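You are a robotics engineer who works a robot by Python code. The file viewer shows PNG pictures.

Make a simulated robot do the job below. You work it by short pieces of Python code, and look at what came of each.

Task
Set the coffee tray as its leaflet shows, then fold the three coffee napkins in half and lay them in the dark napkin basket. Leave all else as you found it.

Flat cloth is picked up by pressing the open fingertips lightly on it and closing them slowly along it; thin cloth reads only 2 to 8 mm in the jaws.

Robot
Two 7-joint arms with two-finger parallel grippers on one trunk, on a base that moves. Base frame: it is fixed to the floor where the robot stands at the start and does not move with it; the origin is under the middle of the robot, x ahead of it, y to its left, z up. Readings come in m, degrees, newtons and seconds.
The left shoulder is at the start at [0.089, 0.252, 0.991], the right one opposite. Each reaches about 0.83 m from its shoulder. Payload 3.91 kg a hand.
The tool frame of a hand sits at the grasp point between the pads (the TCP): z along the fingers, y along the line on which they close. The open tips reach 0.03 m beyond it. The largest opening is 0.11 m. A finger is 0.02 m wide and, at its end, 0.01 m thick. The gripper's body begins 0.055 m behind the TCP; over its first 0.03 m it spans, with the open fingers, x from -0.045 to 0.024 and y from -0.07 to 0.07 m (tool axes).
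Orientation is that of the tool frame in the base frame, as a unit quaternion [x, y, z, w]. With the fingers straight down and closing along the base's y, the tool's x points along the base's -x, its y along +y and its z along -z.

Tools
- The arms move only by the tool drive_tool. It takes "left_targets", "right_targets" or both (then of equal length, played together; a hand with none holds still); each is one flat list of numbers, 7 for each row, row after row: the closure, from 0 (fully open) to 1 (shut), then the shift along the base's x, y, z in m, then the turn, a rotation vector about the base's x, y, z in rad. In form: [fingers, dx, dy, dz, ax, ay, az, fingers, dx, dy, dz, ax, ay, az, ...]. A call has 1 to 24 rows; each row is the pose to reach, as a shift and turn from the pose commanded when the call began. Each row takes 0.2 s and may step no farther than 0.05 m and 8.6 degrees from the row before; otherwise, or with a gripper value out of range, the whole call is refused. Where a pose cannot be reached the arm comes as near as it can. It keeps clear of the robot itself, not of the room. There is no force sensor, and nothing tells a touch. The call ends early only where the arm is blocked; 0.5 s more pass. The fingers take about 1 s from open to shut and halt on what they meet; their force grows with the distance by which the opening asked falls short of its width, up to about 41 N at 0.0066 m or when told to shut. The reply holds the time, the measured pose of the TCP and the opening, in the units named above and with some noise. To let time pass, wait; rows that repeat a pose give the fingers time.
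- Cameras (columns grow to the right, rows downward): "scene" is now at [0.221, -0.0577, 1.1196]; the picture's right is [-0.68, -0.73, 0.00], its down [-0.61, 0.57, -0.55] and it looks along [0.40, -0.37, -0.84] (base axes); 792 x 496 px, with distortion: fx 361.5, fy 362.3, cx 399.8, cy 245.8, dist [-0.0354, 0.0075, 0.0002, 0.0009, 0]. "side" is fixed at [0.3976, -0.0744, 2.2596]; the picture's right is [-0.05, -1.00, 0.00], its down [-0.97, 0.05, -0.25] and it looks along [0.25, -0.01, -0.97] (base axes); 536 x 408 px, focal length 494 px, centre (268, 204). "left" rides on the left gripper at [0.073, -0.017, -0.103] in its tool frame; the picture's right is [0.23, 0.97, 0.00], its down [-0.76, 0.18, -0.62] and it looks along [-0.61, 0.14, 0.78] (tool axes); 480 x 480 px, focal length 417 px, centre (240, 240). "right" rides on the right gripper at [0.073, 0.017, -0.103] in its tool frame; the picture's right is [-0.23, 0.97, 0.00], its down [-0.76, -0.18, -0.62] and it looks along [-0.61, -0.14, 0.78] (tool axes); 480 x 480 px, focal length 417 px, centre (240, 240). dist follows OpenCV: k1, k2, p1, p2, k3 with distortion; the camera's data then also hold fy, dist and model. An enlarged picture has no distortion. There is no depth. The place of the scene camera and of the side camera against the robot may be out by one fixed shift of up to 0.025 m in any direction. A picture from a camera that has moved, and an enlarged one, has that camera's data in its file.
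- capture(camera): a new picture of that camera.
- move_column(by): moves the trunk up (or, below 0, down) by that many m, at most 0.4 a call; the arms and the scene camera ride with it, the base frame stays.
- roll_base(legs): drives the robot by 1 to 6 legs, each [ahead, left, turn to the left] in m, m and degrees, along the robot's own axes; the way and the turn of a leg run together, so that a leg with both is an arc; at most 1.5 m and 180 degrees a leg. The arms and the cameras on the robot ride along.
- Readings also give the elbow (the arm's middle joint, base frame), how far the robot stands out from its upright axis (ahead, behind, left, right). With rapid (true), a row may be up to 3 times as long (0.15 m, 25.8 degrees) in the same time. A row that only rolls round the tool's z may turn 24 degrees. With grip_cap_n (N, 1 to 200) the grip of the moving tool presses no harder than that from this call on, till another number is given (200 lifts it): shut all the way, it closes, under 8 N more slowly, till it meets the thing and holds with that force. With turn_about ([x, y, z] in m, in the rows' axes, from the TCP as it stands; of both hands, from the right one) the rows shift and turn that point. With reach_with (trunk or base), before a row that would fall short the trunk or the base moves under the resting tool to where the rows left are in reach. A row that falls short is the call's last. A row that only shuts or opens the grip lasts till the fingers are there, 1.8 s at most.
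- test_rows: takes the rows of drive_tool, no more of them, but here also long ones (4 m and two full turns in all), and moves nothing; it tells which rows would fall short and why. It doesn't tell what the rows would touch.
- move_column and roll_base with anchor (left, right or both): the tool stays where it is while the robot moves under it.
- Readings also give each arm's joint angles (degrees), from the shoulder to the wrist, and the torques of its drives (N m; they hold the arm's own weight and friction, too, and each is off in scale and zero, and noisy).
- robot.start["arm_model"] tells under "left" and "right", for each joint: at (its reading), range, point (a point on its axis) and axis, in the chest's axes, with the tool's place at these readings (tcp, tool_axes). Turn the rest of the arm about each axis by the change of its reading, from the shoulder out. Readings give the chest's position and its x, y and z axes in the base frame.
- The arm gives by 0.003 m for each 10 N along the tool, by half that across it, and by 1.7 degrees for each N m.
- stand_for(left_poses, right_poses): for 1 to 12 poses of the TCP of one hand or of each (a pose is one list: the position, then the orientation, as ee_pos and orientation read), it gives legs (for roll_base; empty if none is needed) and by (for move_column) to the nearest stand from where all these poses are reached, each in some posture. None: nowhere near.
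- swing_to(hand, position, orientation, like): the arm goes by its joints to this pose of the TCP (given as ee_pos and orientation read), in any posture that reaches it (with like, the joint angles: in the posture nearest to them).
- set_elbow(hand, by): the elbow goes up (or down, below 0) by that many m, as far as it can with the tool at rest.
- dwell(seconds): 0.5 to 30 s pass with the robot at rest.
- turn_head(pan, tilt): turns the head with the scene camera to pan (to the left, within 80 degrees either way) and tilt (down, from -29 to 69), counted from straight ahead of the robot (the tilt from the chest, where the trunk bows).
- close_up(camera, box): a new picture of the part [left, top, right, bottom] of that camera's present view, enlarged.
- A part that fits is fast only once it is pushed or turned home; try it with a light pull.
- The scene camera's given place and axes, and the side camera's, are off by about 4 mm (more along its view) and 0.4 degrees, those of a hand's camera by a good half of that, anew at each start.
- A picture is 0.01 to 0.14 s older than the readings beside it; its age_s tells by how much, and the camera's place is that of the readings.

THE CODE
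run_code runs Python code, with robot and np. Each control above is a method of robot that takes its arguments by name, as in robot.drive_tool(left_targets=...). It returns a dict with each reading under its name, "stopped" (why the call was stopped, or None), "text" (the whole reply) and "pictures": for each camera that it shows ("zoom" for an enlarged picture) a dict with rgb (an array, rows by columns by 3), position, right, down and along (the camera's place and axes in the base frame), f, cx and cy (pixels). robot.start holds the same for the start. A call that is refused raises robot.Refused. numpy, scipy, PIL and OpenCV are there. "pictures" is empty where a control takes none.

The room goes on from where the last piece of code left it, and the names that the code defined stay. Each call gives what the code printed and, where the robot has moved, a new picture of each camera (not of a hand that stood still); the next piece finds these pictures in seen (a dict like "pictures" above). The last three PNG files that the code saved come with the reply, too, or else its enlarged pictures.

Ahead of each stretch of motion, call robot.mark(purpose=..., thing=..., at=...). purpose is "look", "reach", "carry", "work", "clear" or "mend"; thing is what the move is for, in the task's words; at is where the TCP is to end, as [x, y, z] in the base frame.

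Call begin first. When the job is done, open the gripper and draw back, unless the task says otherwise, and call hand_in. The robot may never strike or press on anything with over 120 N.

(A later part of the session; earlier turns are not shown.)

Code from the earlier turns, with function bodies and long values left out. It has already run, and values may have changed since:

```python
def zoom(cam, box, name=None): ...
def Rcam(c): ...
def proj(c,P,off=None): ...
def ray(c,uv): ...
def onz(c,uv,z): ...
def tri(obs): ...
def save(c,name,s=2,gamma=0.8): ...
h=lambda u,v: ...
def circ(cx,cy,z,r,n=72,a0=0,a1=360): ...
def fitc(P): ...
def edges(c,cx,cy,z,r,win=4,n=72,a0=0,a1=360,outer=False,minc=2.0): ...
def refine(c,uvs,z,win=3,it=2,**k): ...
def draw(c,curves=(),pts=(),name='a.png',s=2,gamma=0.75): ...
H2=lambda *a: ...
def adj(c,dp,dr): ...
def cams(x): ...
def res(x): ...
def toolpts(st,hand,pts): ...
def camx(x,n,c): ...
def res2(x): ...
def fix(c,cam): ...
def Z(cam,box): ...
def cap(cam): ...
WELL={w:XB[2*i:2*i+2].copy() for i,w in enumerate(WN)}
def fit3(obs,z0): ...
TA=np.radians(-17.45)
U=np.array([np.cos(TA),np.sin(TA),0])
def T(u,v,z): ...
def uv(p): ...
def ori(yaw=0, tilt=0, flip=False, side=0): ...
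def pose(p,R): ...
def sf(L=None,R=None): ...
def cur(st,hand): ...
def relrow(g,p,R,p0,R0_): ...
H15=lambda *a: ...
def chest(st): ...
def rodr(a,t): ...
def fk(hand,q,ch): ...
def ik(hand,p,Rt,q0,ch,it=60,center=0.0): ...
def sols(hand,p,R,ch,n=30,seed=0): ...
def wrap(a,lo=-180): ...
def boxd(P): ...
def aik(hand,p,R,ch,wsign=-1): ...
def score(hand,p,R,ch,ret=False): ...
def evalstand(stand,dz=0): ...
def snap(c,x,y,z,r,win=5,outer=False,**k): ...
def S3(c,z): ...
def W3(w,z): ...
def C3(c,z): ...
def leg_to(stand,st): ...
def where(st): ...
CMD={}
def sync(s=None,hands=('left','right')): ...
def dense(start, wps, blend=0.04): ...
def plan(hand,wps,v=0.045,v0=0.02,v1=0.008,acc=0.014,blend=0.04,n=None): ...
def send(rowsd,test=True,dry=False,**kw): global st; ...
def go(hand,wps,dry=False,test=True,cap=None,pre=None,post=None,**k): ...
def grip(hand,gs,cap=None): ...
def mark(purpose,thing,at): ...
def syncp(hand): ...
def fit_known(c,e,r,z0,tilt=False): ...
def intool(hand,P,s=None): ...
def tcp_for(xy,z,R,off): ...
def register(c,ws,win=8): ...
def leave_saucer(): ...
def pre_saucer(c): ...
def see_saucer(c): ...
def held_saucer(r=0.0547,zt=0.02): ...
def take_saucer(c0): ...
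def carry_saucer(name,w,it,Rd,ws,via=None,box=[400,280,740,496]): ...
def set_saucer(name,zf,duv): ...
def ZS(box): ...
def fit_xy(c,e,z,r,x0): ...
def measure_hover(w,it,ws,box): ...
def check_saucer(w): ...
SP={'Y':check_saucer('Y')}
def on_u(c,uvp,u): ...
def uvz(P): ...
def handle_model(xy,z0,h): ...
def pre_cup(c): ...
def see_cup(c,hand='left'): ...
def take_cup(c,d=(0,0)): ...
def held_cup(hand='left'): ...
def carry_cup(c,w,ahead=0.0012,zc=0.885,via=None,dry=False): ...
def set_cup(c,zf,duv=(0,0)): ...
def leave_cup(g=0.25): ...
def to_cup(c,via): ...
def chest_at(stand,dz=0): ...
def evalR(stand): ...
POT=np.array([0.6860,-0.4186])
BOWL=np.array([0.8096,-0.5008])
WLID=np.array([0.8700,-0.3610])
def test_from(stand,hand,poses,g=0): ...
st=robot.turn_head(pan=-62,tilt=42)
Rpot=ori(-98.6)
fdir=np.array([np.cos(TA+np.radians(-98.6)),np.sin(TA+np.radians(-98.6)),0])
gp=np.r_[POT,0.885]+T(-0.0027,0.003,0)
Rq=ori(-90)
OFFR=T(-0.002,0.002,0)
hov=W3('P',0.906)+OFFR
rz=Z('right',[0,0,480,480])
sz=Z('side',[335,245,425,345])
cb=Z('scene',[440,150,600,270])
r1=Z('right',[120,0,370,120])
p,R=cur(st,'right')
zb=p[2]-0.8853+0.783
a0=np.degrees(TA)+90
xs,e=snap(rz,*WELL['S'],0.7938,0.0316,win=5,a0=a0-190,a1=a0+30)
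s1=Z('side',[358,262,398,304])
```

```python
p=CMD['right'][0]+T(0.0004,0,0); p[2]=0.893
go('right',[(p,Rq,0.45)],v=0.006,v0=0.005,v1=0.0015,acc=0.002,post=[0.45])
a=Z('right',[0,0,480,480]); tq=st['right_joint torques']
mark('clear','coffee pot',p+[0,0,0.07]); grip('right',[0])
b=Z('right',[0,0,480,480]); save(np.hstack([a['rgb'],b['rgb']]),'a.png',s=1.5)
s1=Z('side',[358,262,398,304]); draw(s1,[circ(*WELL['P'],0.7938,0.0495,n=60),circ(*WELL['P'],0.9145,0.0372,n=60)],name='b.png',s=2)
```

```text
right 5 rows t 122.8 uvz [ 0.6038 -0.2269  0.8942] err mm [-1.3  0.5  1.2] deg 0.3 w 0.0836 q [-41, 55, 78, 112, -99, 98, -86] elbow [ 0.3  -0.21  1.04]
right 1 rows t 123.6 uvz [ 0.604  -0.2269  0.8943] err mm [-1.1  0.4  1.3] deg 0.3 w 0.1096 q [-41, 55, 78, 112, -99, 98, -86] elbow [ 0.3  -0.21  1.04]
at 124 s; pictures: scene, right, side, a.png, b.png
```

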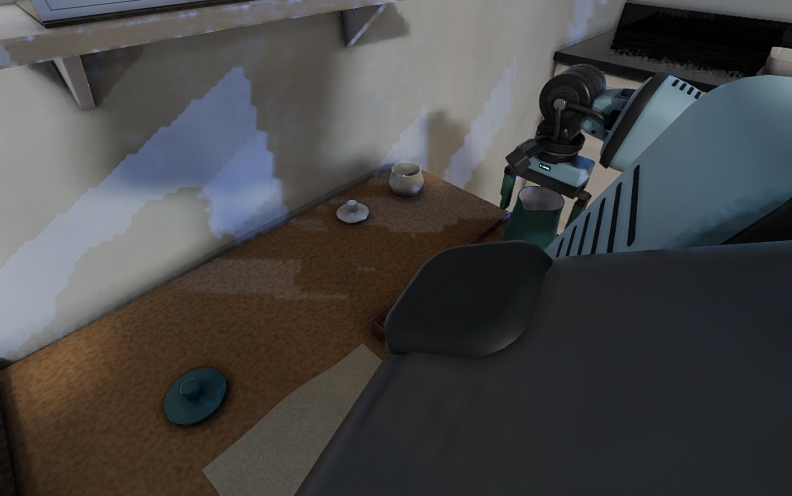

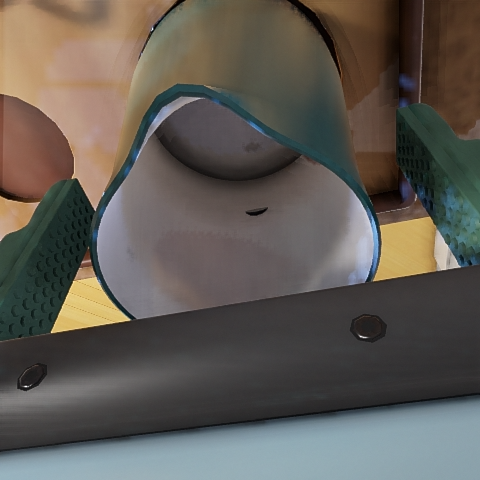

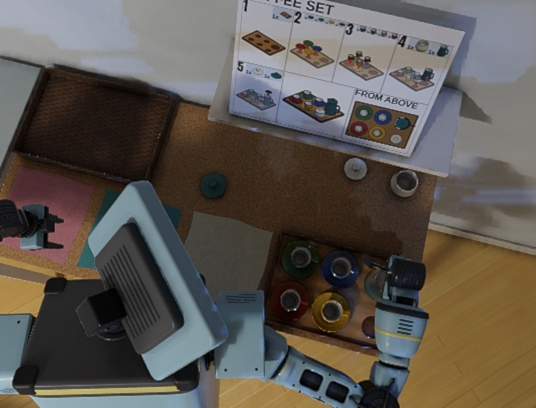

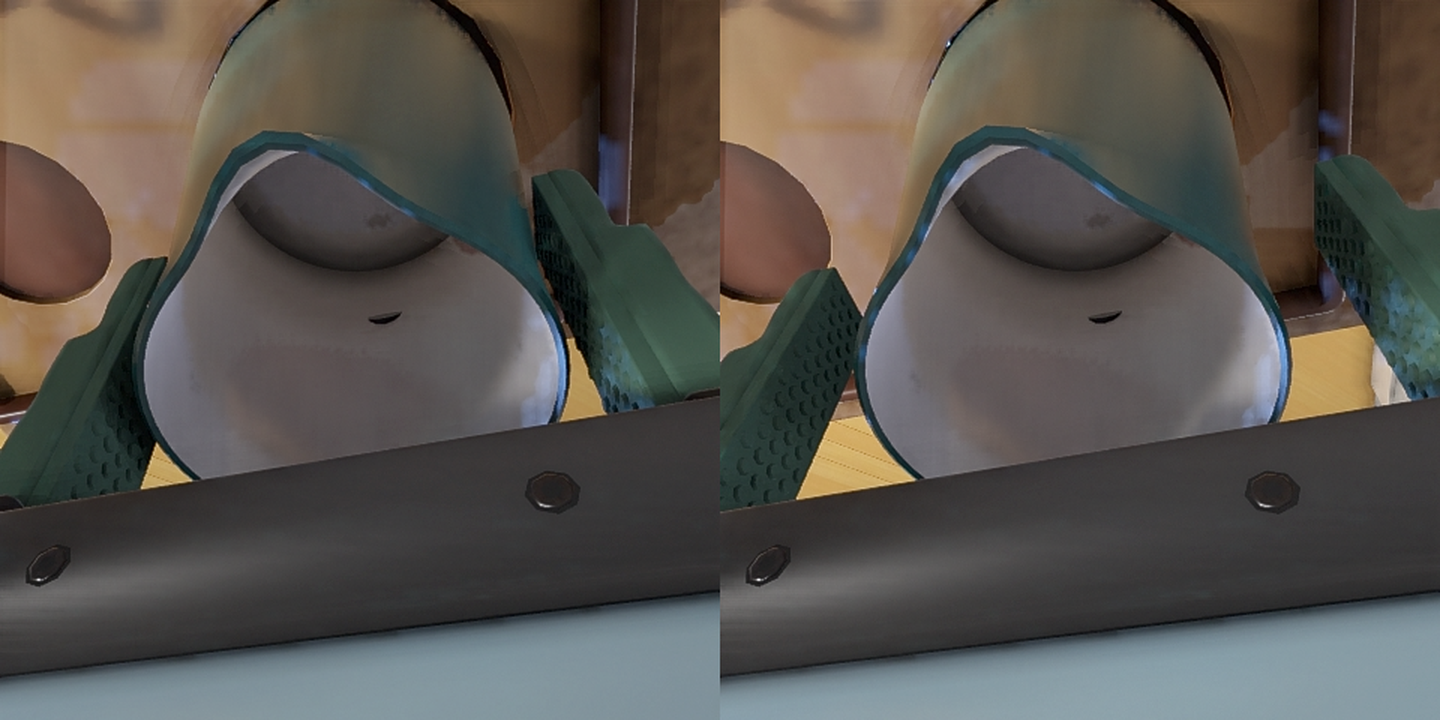

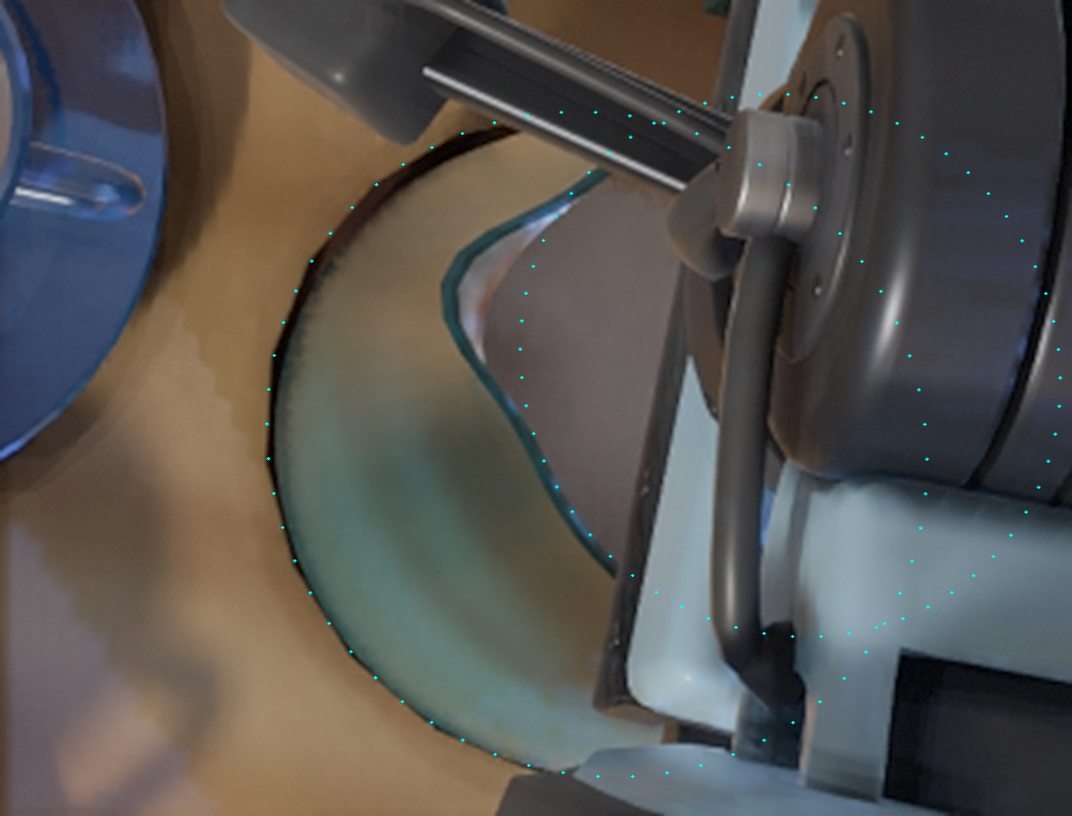

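```python
Rb=ori(-38,15); gb=np.r_[BOWL,0.827]+OFFR; pre=gb-Rb.apply([0,0,0.055])
p,R=CMD['right']; mark('reach','sugar bowl',gb)
go('right',[(p+[0,0,0.075],R,0,0.02),(T(.715,-.22,.962),ori(-65,8),0,0.04),(T(.82,-.215,.895),Rb,0,0.05),(pre,Rb,0)],v=0.038,v0=0.012,acc=0.009)
rz=Z('right',[100,0,400,300]); draw(rz,[circ(*BOWL,0.838,0.0339),circ(*BOWL,0.806,0.040)],name='a.png')
cb=Z('scene',[330,30,630,250]); save(cb,'b.png',s=1.5)
```

```text
right 15 rows t 127.1 uvz [ 0.908  -0.2238  0.8805] err mm [-1.1  0.8  0.4] deg 0.4 w 0.1096 q [-50, 106, 66, 59, -90, 68, -140] elbow [ 0.57 -0.16  1.11]
at 127 s; pictures: scene, right, side, a.png, b.png
```

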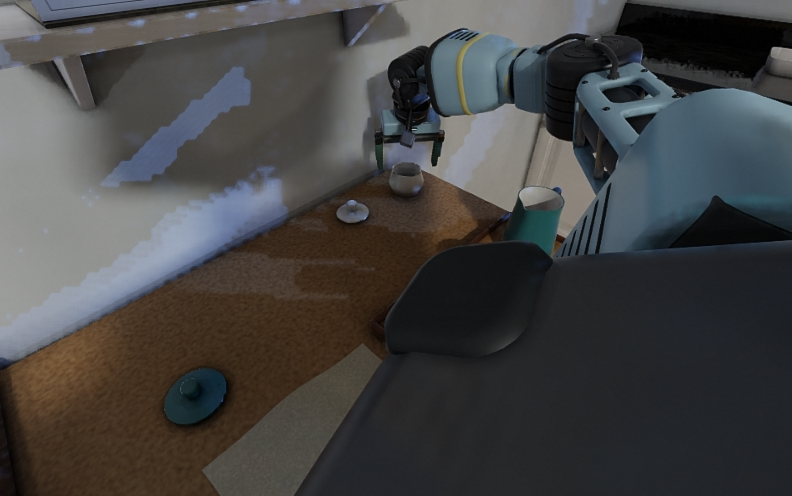

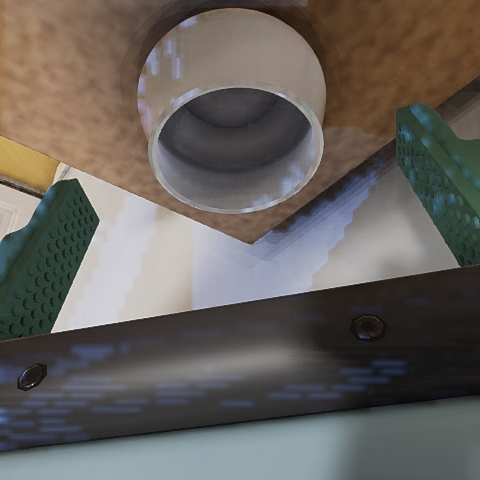

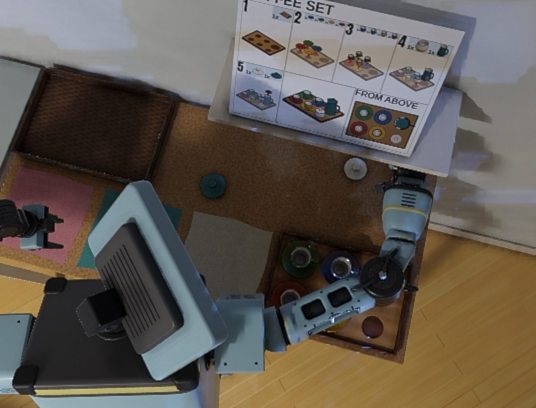

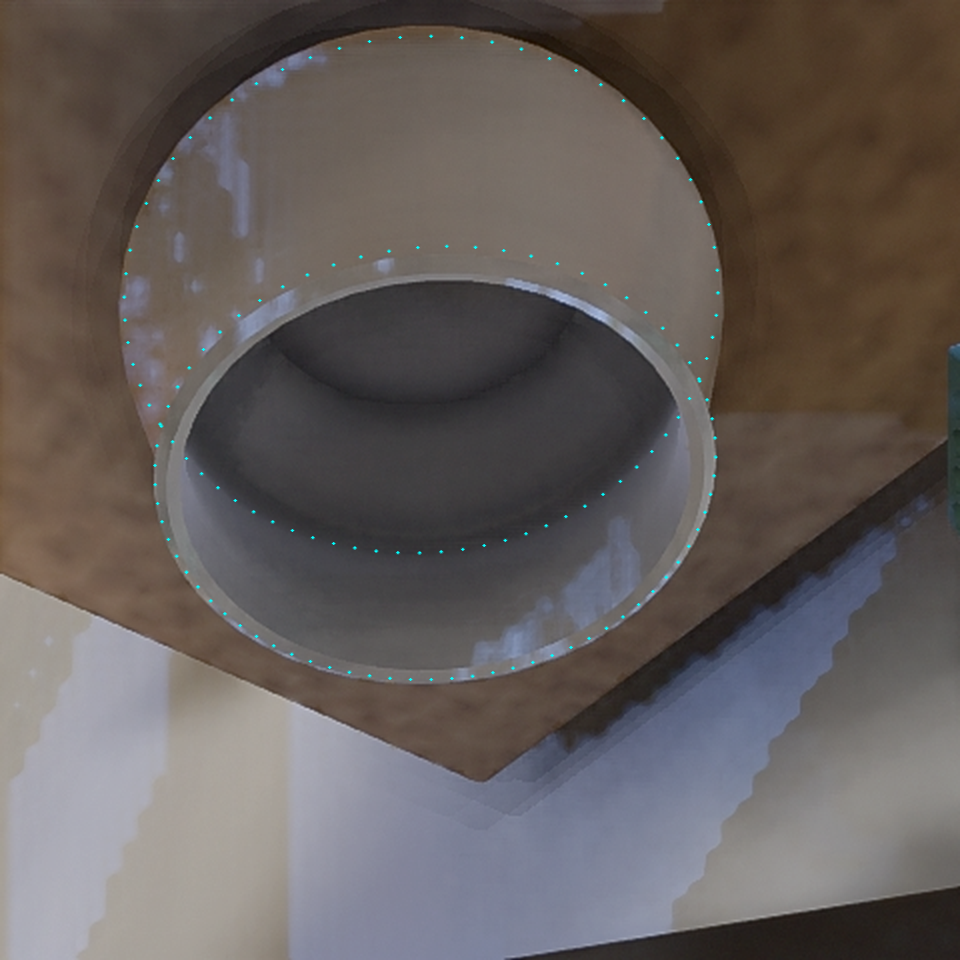

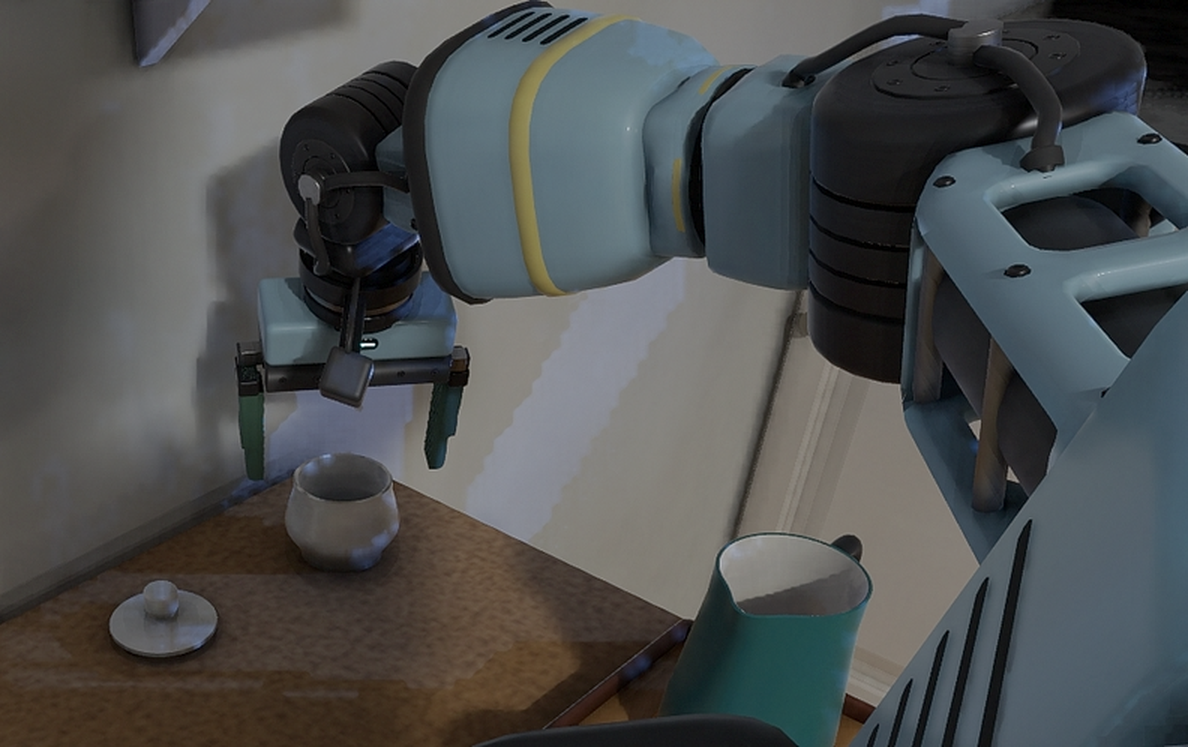

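```python
gb=np.r_[BOWL+[0.0003,0.0],0.8262]
go('right',[(gb,Rb,0)],v=0.02,v0=0.012,v1=0.005,acc=0.005,post=[0.4],cap=15)
rz=Z('right',[70,10,400,340]); p,R=cur(st,'right'); draw(rz,[circ(p[0],p[1],0.838,0.0339),circ(p[0],p[1],0.8055,0.0405)],name='a.png')
```

```text
right 6 rows t 131.4 uvz [ 0.9235 -0.2353  0.8261] err mm [ 0.5 -0.6 -0.1] deg 0.4 w 0.0791 q [-54, 114, 52, 48, -74, 56, -146] elbow [ 0.6  -0.13  1.11]
at 131 s; pictures: scene, right, side, a.png
```

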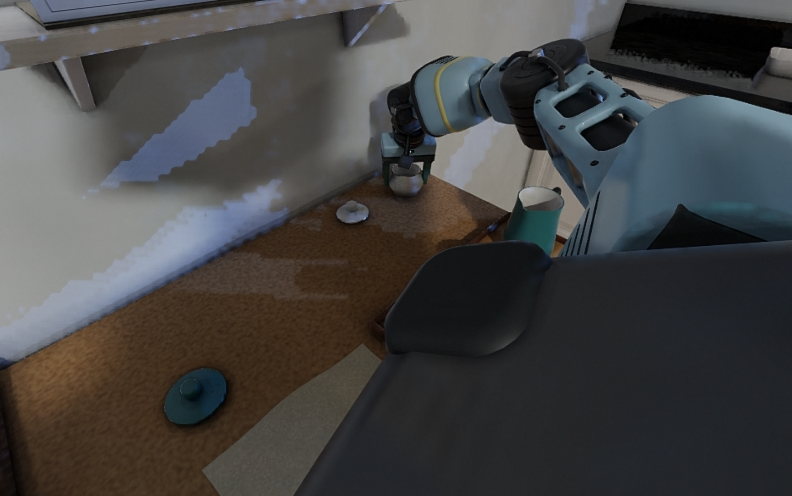

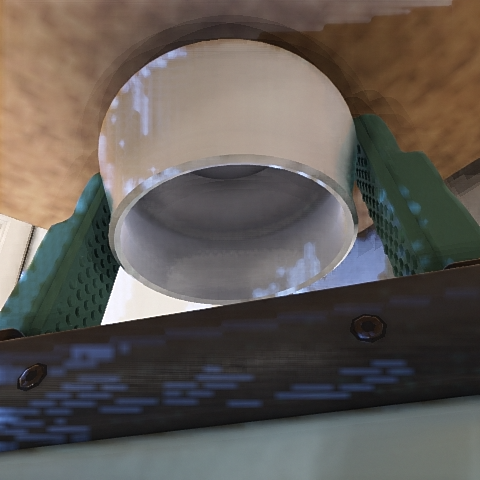

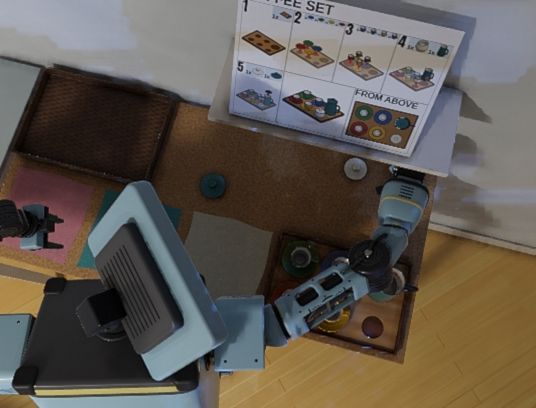

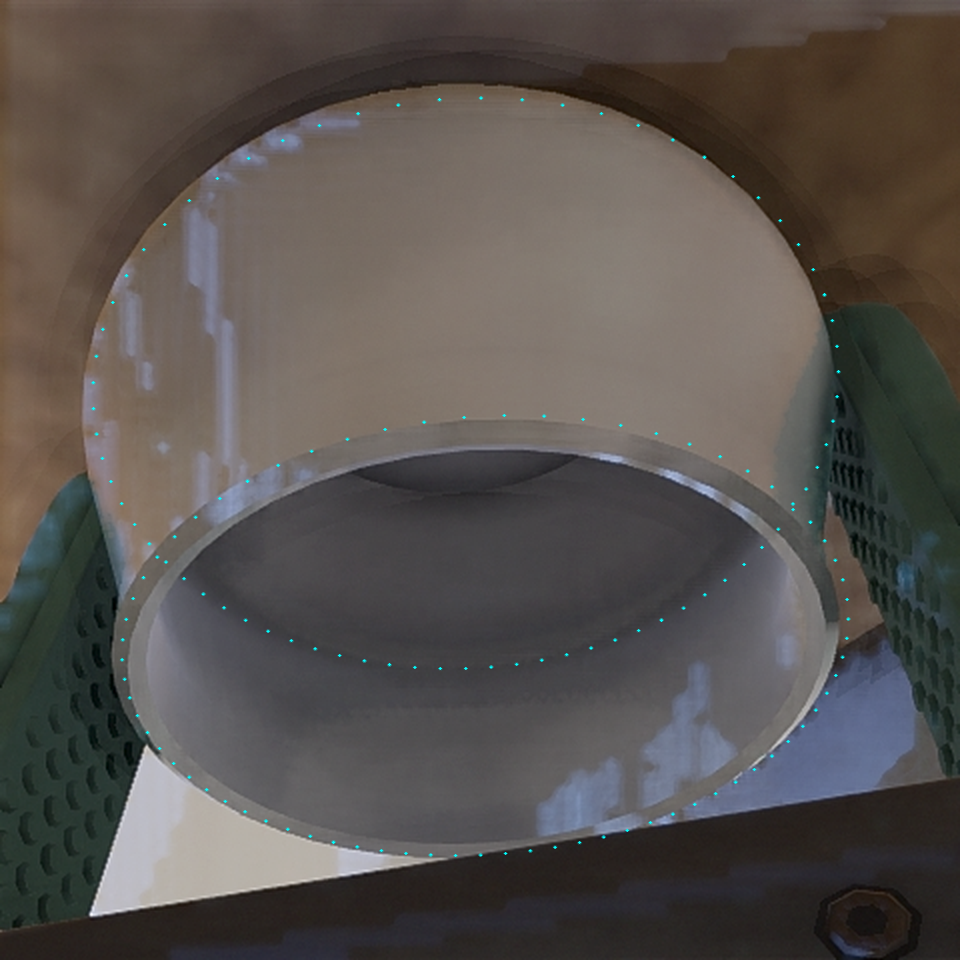

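```python
ref_bowl=rz; p=CMD['right'][0]; Rs_=ori(-45,15); OFFR=T(-0.001,0.0,0)
hov=W3('S',0.847)+OFFR; mark('carry','sugar bowl',W3('S',0.835))
wps=[(p+T(-0.012,0,0.042),Rb,0.4,0.025),(T(.77,-.232,.925),Rb,0.4,0.04),(T(.715,-.23,.992),Rs_,0.4,0.03),(hov+[0,0,0.145]-0.004*U,Rs_,0.4,0.03),(hov,Rs_,0.4)]
go('right',wps,v=0.04,v0=0.008,v1=0.005,acc=0.008)
rz=Z('right',[0,0,480,480]); p,R=cur(st,'right'); dz=p[2]-0.8261
draw(rz,[circ(*WELL['S'],0.7938,0.0316),circ(*WELL['P'],0.7938,0.0495),circ(*SP['Y'],0.8098,0.0547),circ(p[0],p[1],0.838+dz,0.0339)],name='a.png')
s1=Z('side',[350,305,395,350]); draw(s1,[circ(*WELL['S'],0.8055+dz,0.0405,n=60)],name='b.png',s=1.5)
```

```text
right 20 rows t 136.0 uvz [ 0.4816 -0.2313  0.8489] err mm [-1.1 -2.2  1.9] deg 0.5 w 0.0791 q [-42, 24, 76, 131, -116, 85, -143] elbow [ 0.14 -0.12  1.  ]
at 136 s; pictures: scene, right, side, a.png, b.png
```

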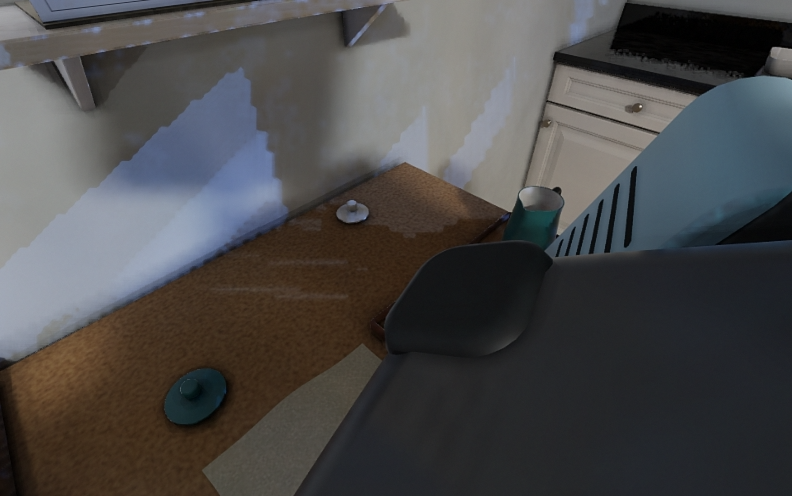

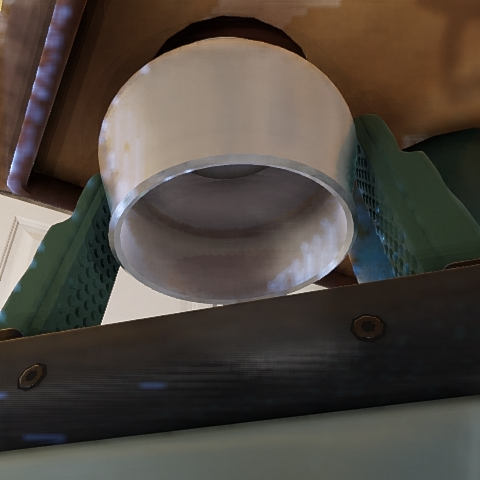

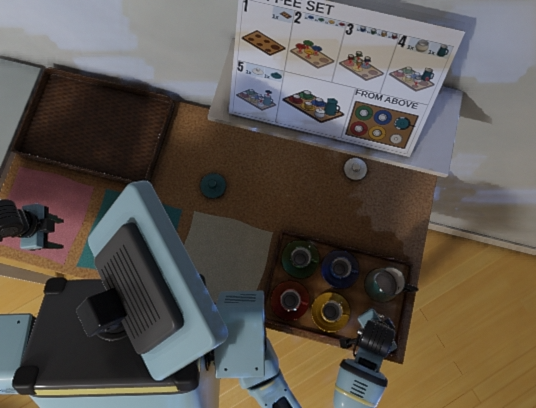

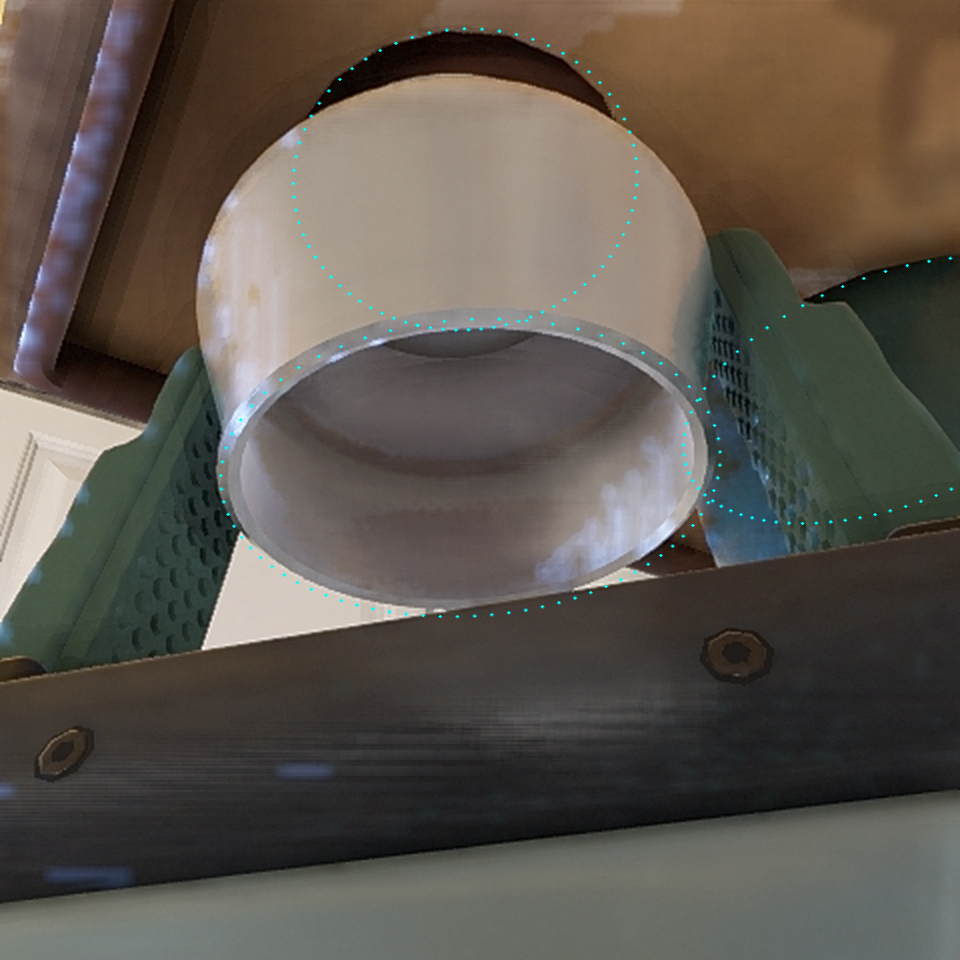

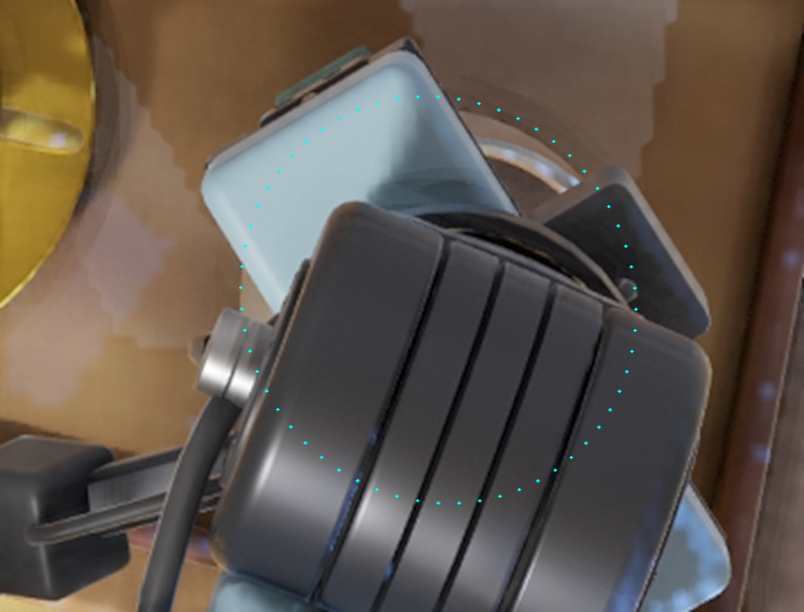

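```python
a0=np.degrees(TA)+135
e=edges(rz,*WELL['S'],0.7938,0.0316,win=6,n=60,a0=a0-52,a1=a0+52); wS,n=fit_xy(rz,e,0.7938,0.0316,WELL['S']); print('well',uv(wS-WELL['S']),n)
def rim_fit(c,xy,z,r,win=8):
    e=edges(c,*xy,z,r,win=win,n=90); a,n=fit_xy(c,e,z,r,xy); e=edges(c,*a,z,r,win=2.5,n=90); a,n=fit_xy(c,e,z,r,a); return a,n,e
for zz in (0.837,0.838):
    a,n,e=rim_fit(rz,p[:2]+T(-0.001,0.001,0)[:2],zz+dz,0.0305); print('bowl inner rim',zz,uv(a-wS),n,uv(a-p[:2]))
draw(rz,[circ(*a,zz+dz,0.0305),circ(*a,zz+dz,0.0339)],[e],name='a.png')
```

```text
well [-0.0008 -0.001 ] 51
bowl inner rim 0.837 [-0.0015 -0.0008] 79 [-0.0009  0.0007]
bowl inner rim 0.838 [-0.0022  0.0001] 73 [-0.0016  0.0016]
at 136 s; pictures: a.png
```

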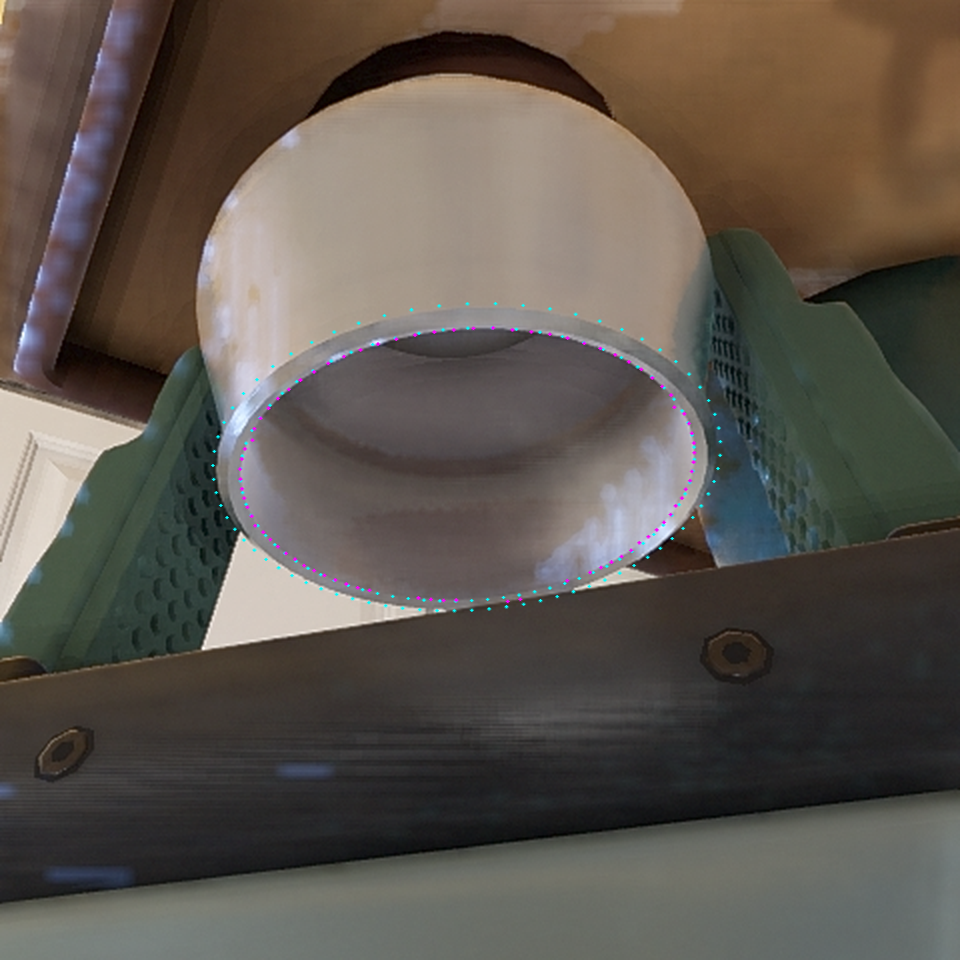

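```python
p=CMD['right'][0]; q=p+T(0.0021,0.0002,0); m=q.copy(); m[2]-=0.004; q[2]=0.8338
go('right',[(m,Rs_,0.4,0.002),(q,Rs_,0.4)],v=0.006,v0=0.005,v1=0.0015,acc=0.002,post=[0.4])
a=Z('right',[0,0,480,480])
mark('clear','sugar bowl',q+[0,0,0.14]); grip('right',[0.13])
b=Z('right',[0,0,480,480]); save(np.hstack([a['rgb'],b['rgb']]),'a.png',s=1.5)
```

```text
right 5 rows t 137.0 uvz [ 0.4837 -0.2292  0.835 ] err mm [-0.6 -0.4  1.2] deg 0.5 w 0.0791 q [-40, 24, 74, 131, -118, 84, -143] elbow [ 0.15 -0.12  0.99]
right 1 rows t 137.6 uvz [ 0.4837 -0.2292  0.8351] err mm [-0.6 -0.4  1.3] deg 0.5 w 0.0961 q [-40, 24, 74, 131, -118, 84, -143] elbow [ 0.15 -0.12  0.99]
at 138 s; pictures: scene, right, side, a.png
```

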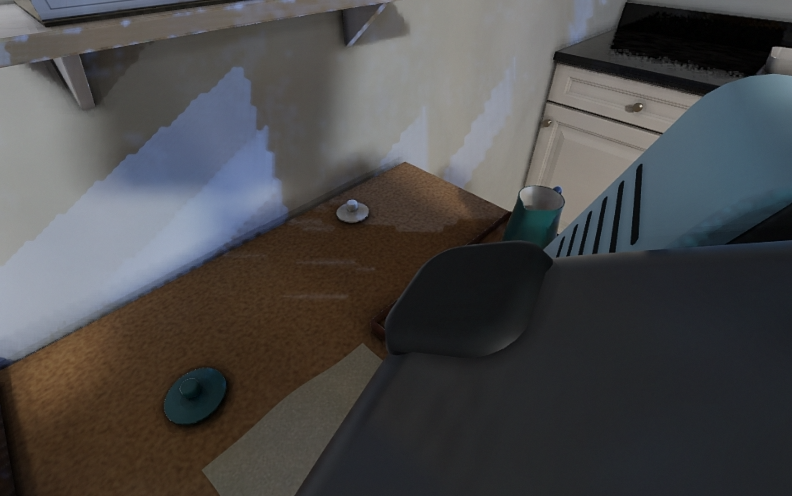

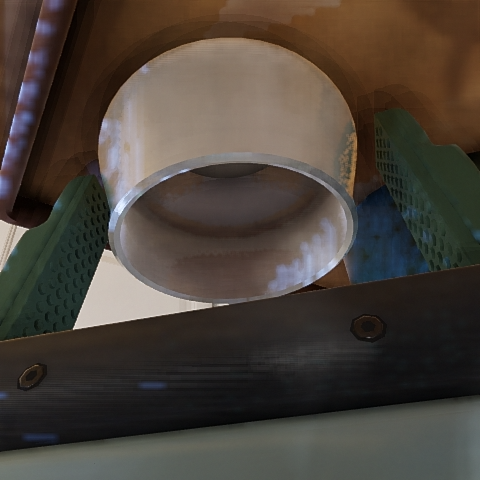

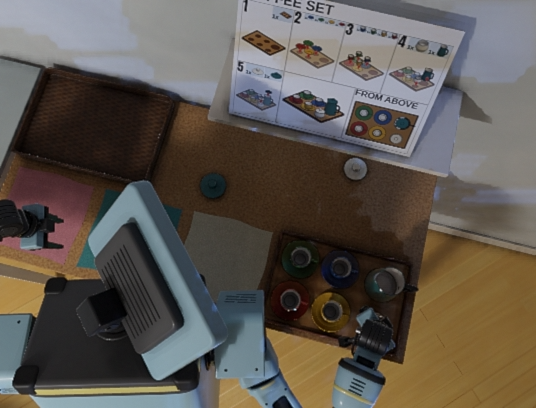

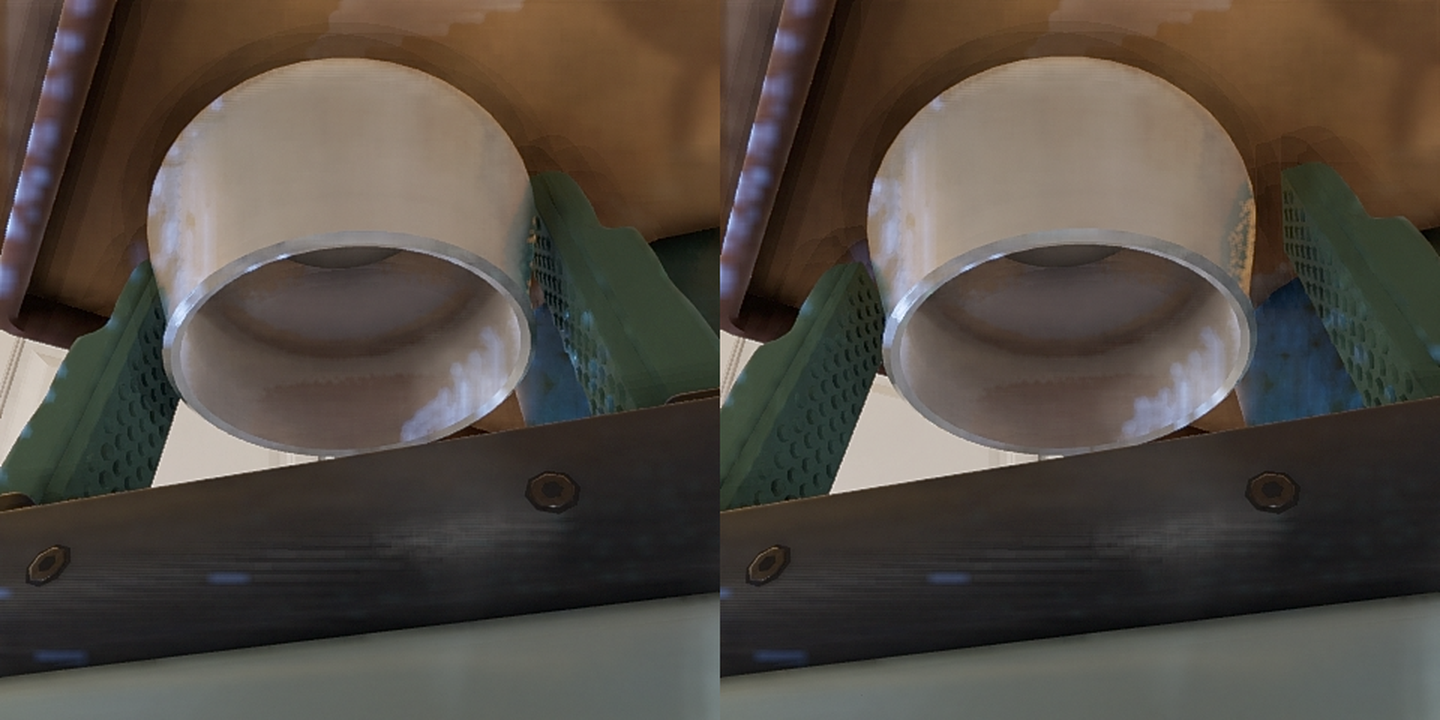

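```python
Rw=ori(-25,12); GL=0.55
def lid_tcp(xy,zk,R): return np.r_[xy,zk]-R.apply([0,0,0.021])
gw=lid_tcp(WLID,0.8065,Rw); pre=gw-Rw.apply([0,0,0.045]); mark('reach','sugar bowl lid',gw)
p,R=CMD['right']
go('right',[(p-R.apply([0,0,0.075]),R,0.13,0.02),(T(.53,-.175,.968),ori(-40,14),0.3,0.04),(T(.70,-.12,.965),Rw,GL,0.05),(T(.83,-.088,.89),Rw,GL,0.05),(pre,Rw,GL)],v=0.042,v0=0.012,acc=0.009)
rz=Z('right',[110,0,370,260]); draw(rz,[circ(*WLID,0.7874,0.0352),circ(*WLID,0.8145,0.0105)],name='a.png')
sz=Z('side',[335,245,435,355]); draw(sz,[circ(*WELL['S'],0.8473,0.0339),circ(*WELL['P'],0.9145,0.0372)],name='b.png')
```

```text
right 17 rows t 141.5 uvz [ 0.9294 -0.0786  0.8729] err mm [ 3.2 -2.   1.8] deg 0.4 w 0.0509 q [-49, 114, 64, 72, -90, 68, -133] elbow [ 0.6  -0.13  1.12]
at 141 s; pictures: scene, right, side, a.png, b.png
```

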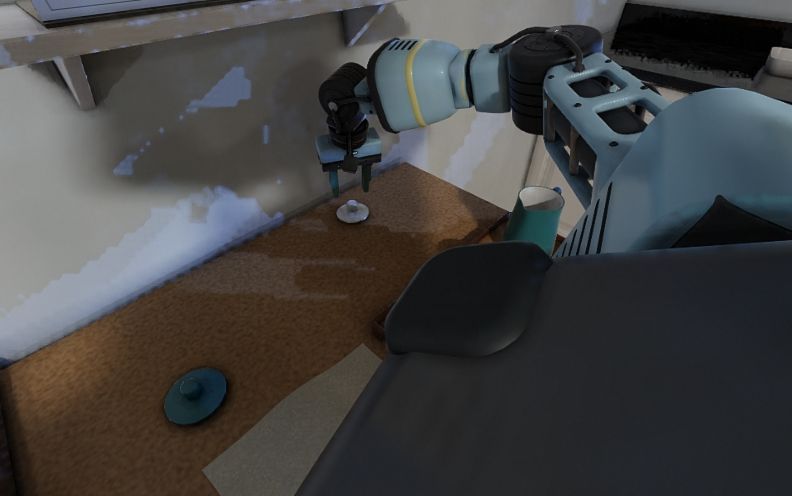

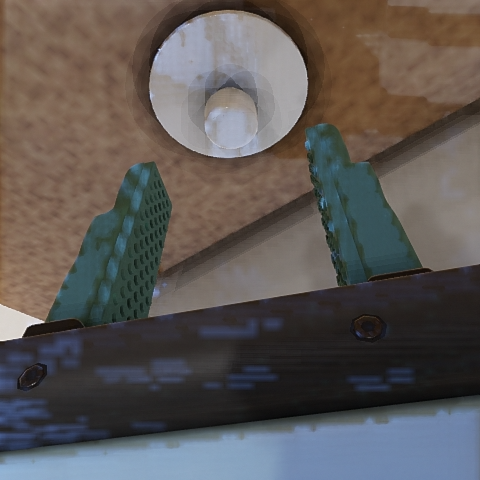

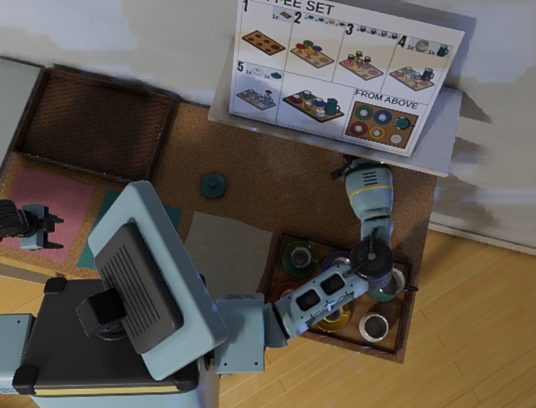

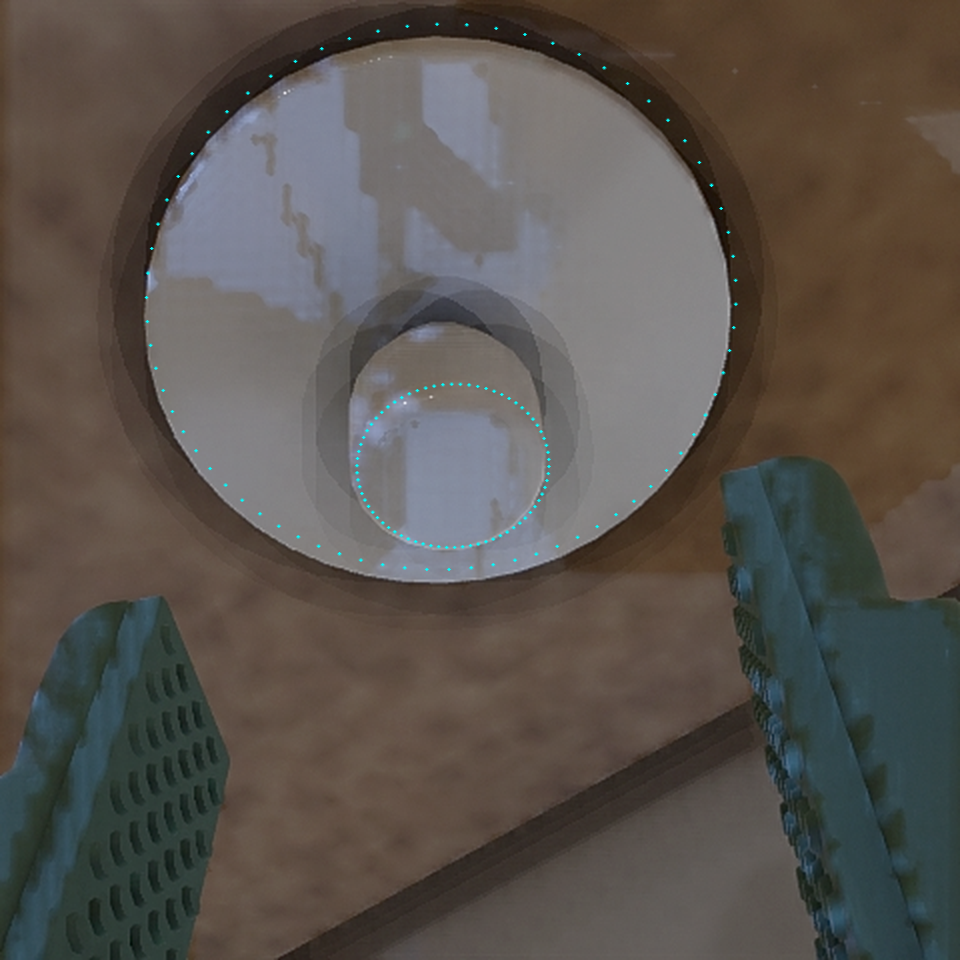

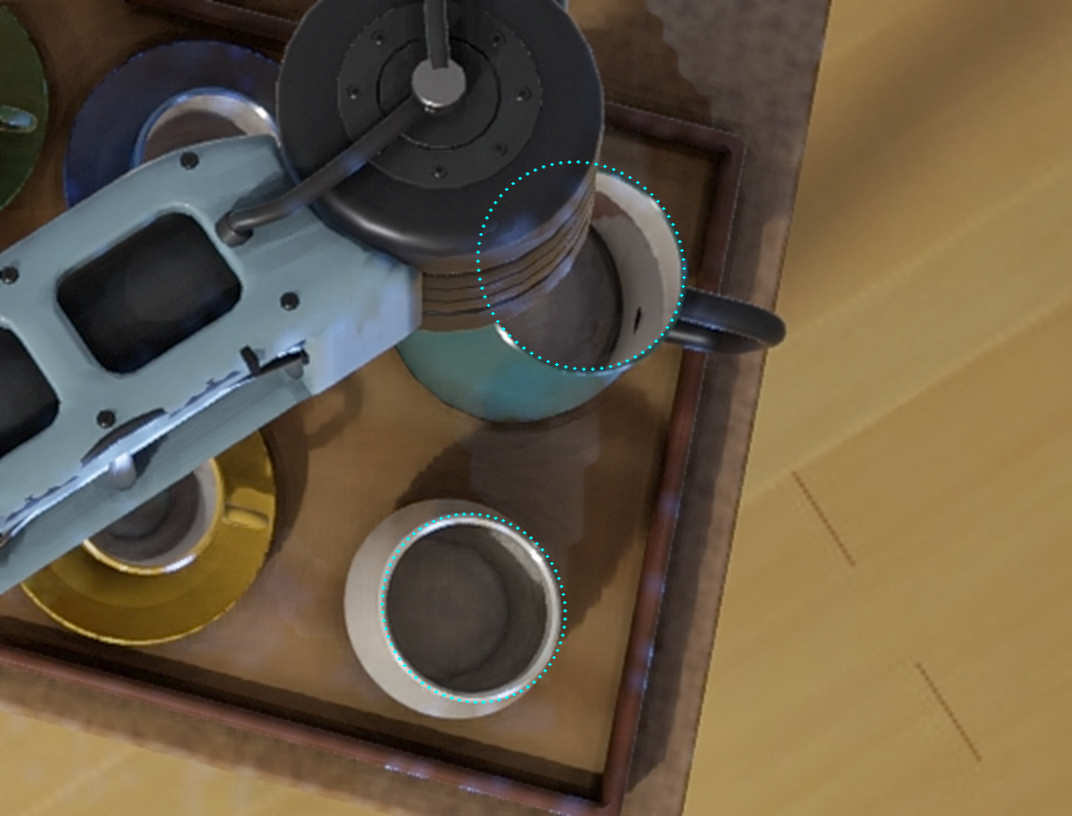

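```python
xx,e=snap(rz,*WLID,0.7874,0.0352,win=10); a,m=fit_known(rz,e,0.0352,0.7874); print(xx,a,m)
p,R=cur(st,'right'); err=p-CMD['right'][0]
gw=lid_tcp(xx[:2],0.8065,Rw)-err*[1,1,0.7]
go('right',[(gw,Rw,GL)],v=0.016,v0=0.01,v1=0.004,acc=0.004,post=[0.9],cap=10)
rz=Z('right',[90,0,390,300]); p,R=cur(st,'right'); kc=p+R.apply([0,0,0.021]); print(uvz(kc))
xx,e=snap(rz,kc[0],kc[1],0.7874,0.0352,win=8); a,m=fit_known(rz,e,0.0352,0.7874); print(xx,a,m,intool('right',np.r_[xx[:2],0.7874]),intool('right',a))
LID_T=intool('right',np.r_[xx[:2],0.7874]); draw(rz,[circ(xx[0],xx[1],0.7874,0.0352)],name='a.png')
```

```text
[ 0.8706 -0.3628  0.0355] [ 0.8701 -0.3621  0.7889] 0.00014344550274706866
right 6 rows t 145.5 uvz [ 0.9328 -0.0831  0.8271] err mm [ 0.8 -1.1  1.3] deg 0.2 w 0.0211 q [-52, 117, 58, 68, -86, 60, -134] elbow [ 0.61 -0.12  1.12]
[ 0.9368 -0.0849  0.8066]
[ 0.8691 -0.3635  0.0352] [ 0.869  -0.3634  0.7875] 0.00012803294868598408 [ 0.0023 -0.0006  0.0401] [ 0.0024 -0.0006  0.04  ]
at 146 s; pictures: scene, right, side, a.png
```

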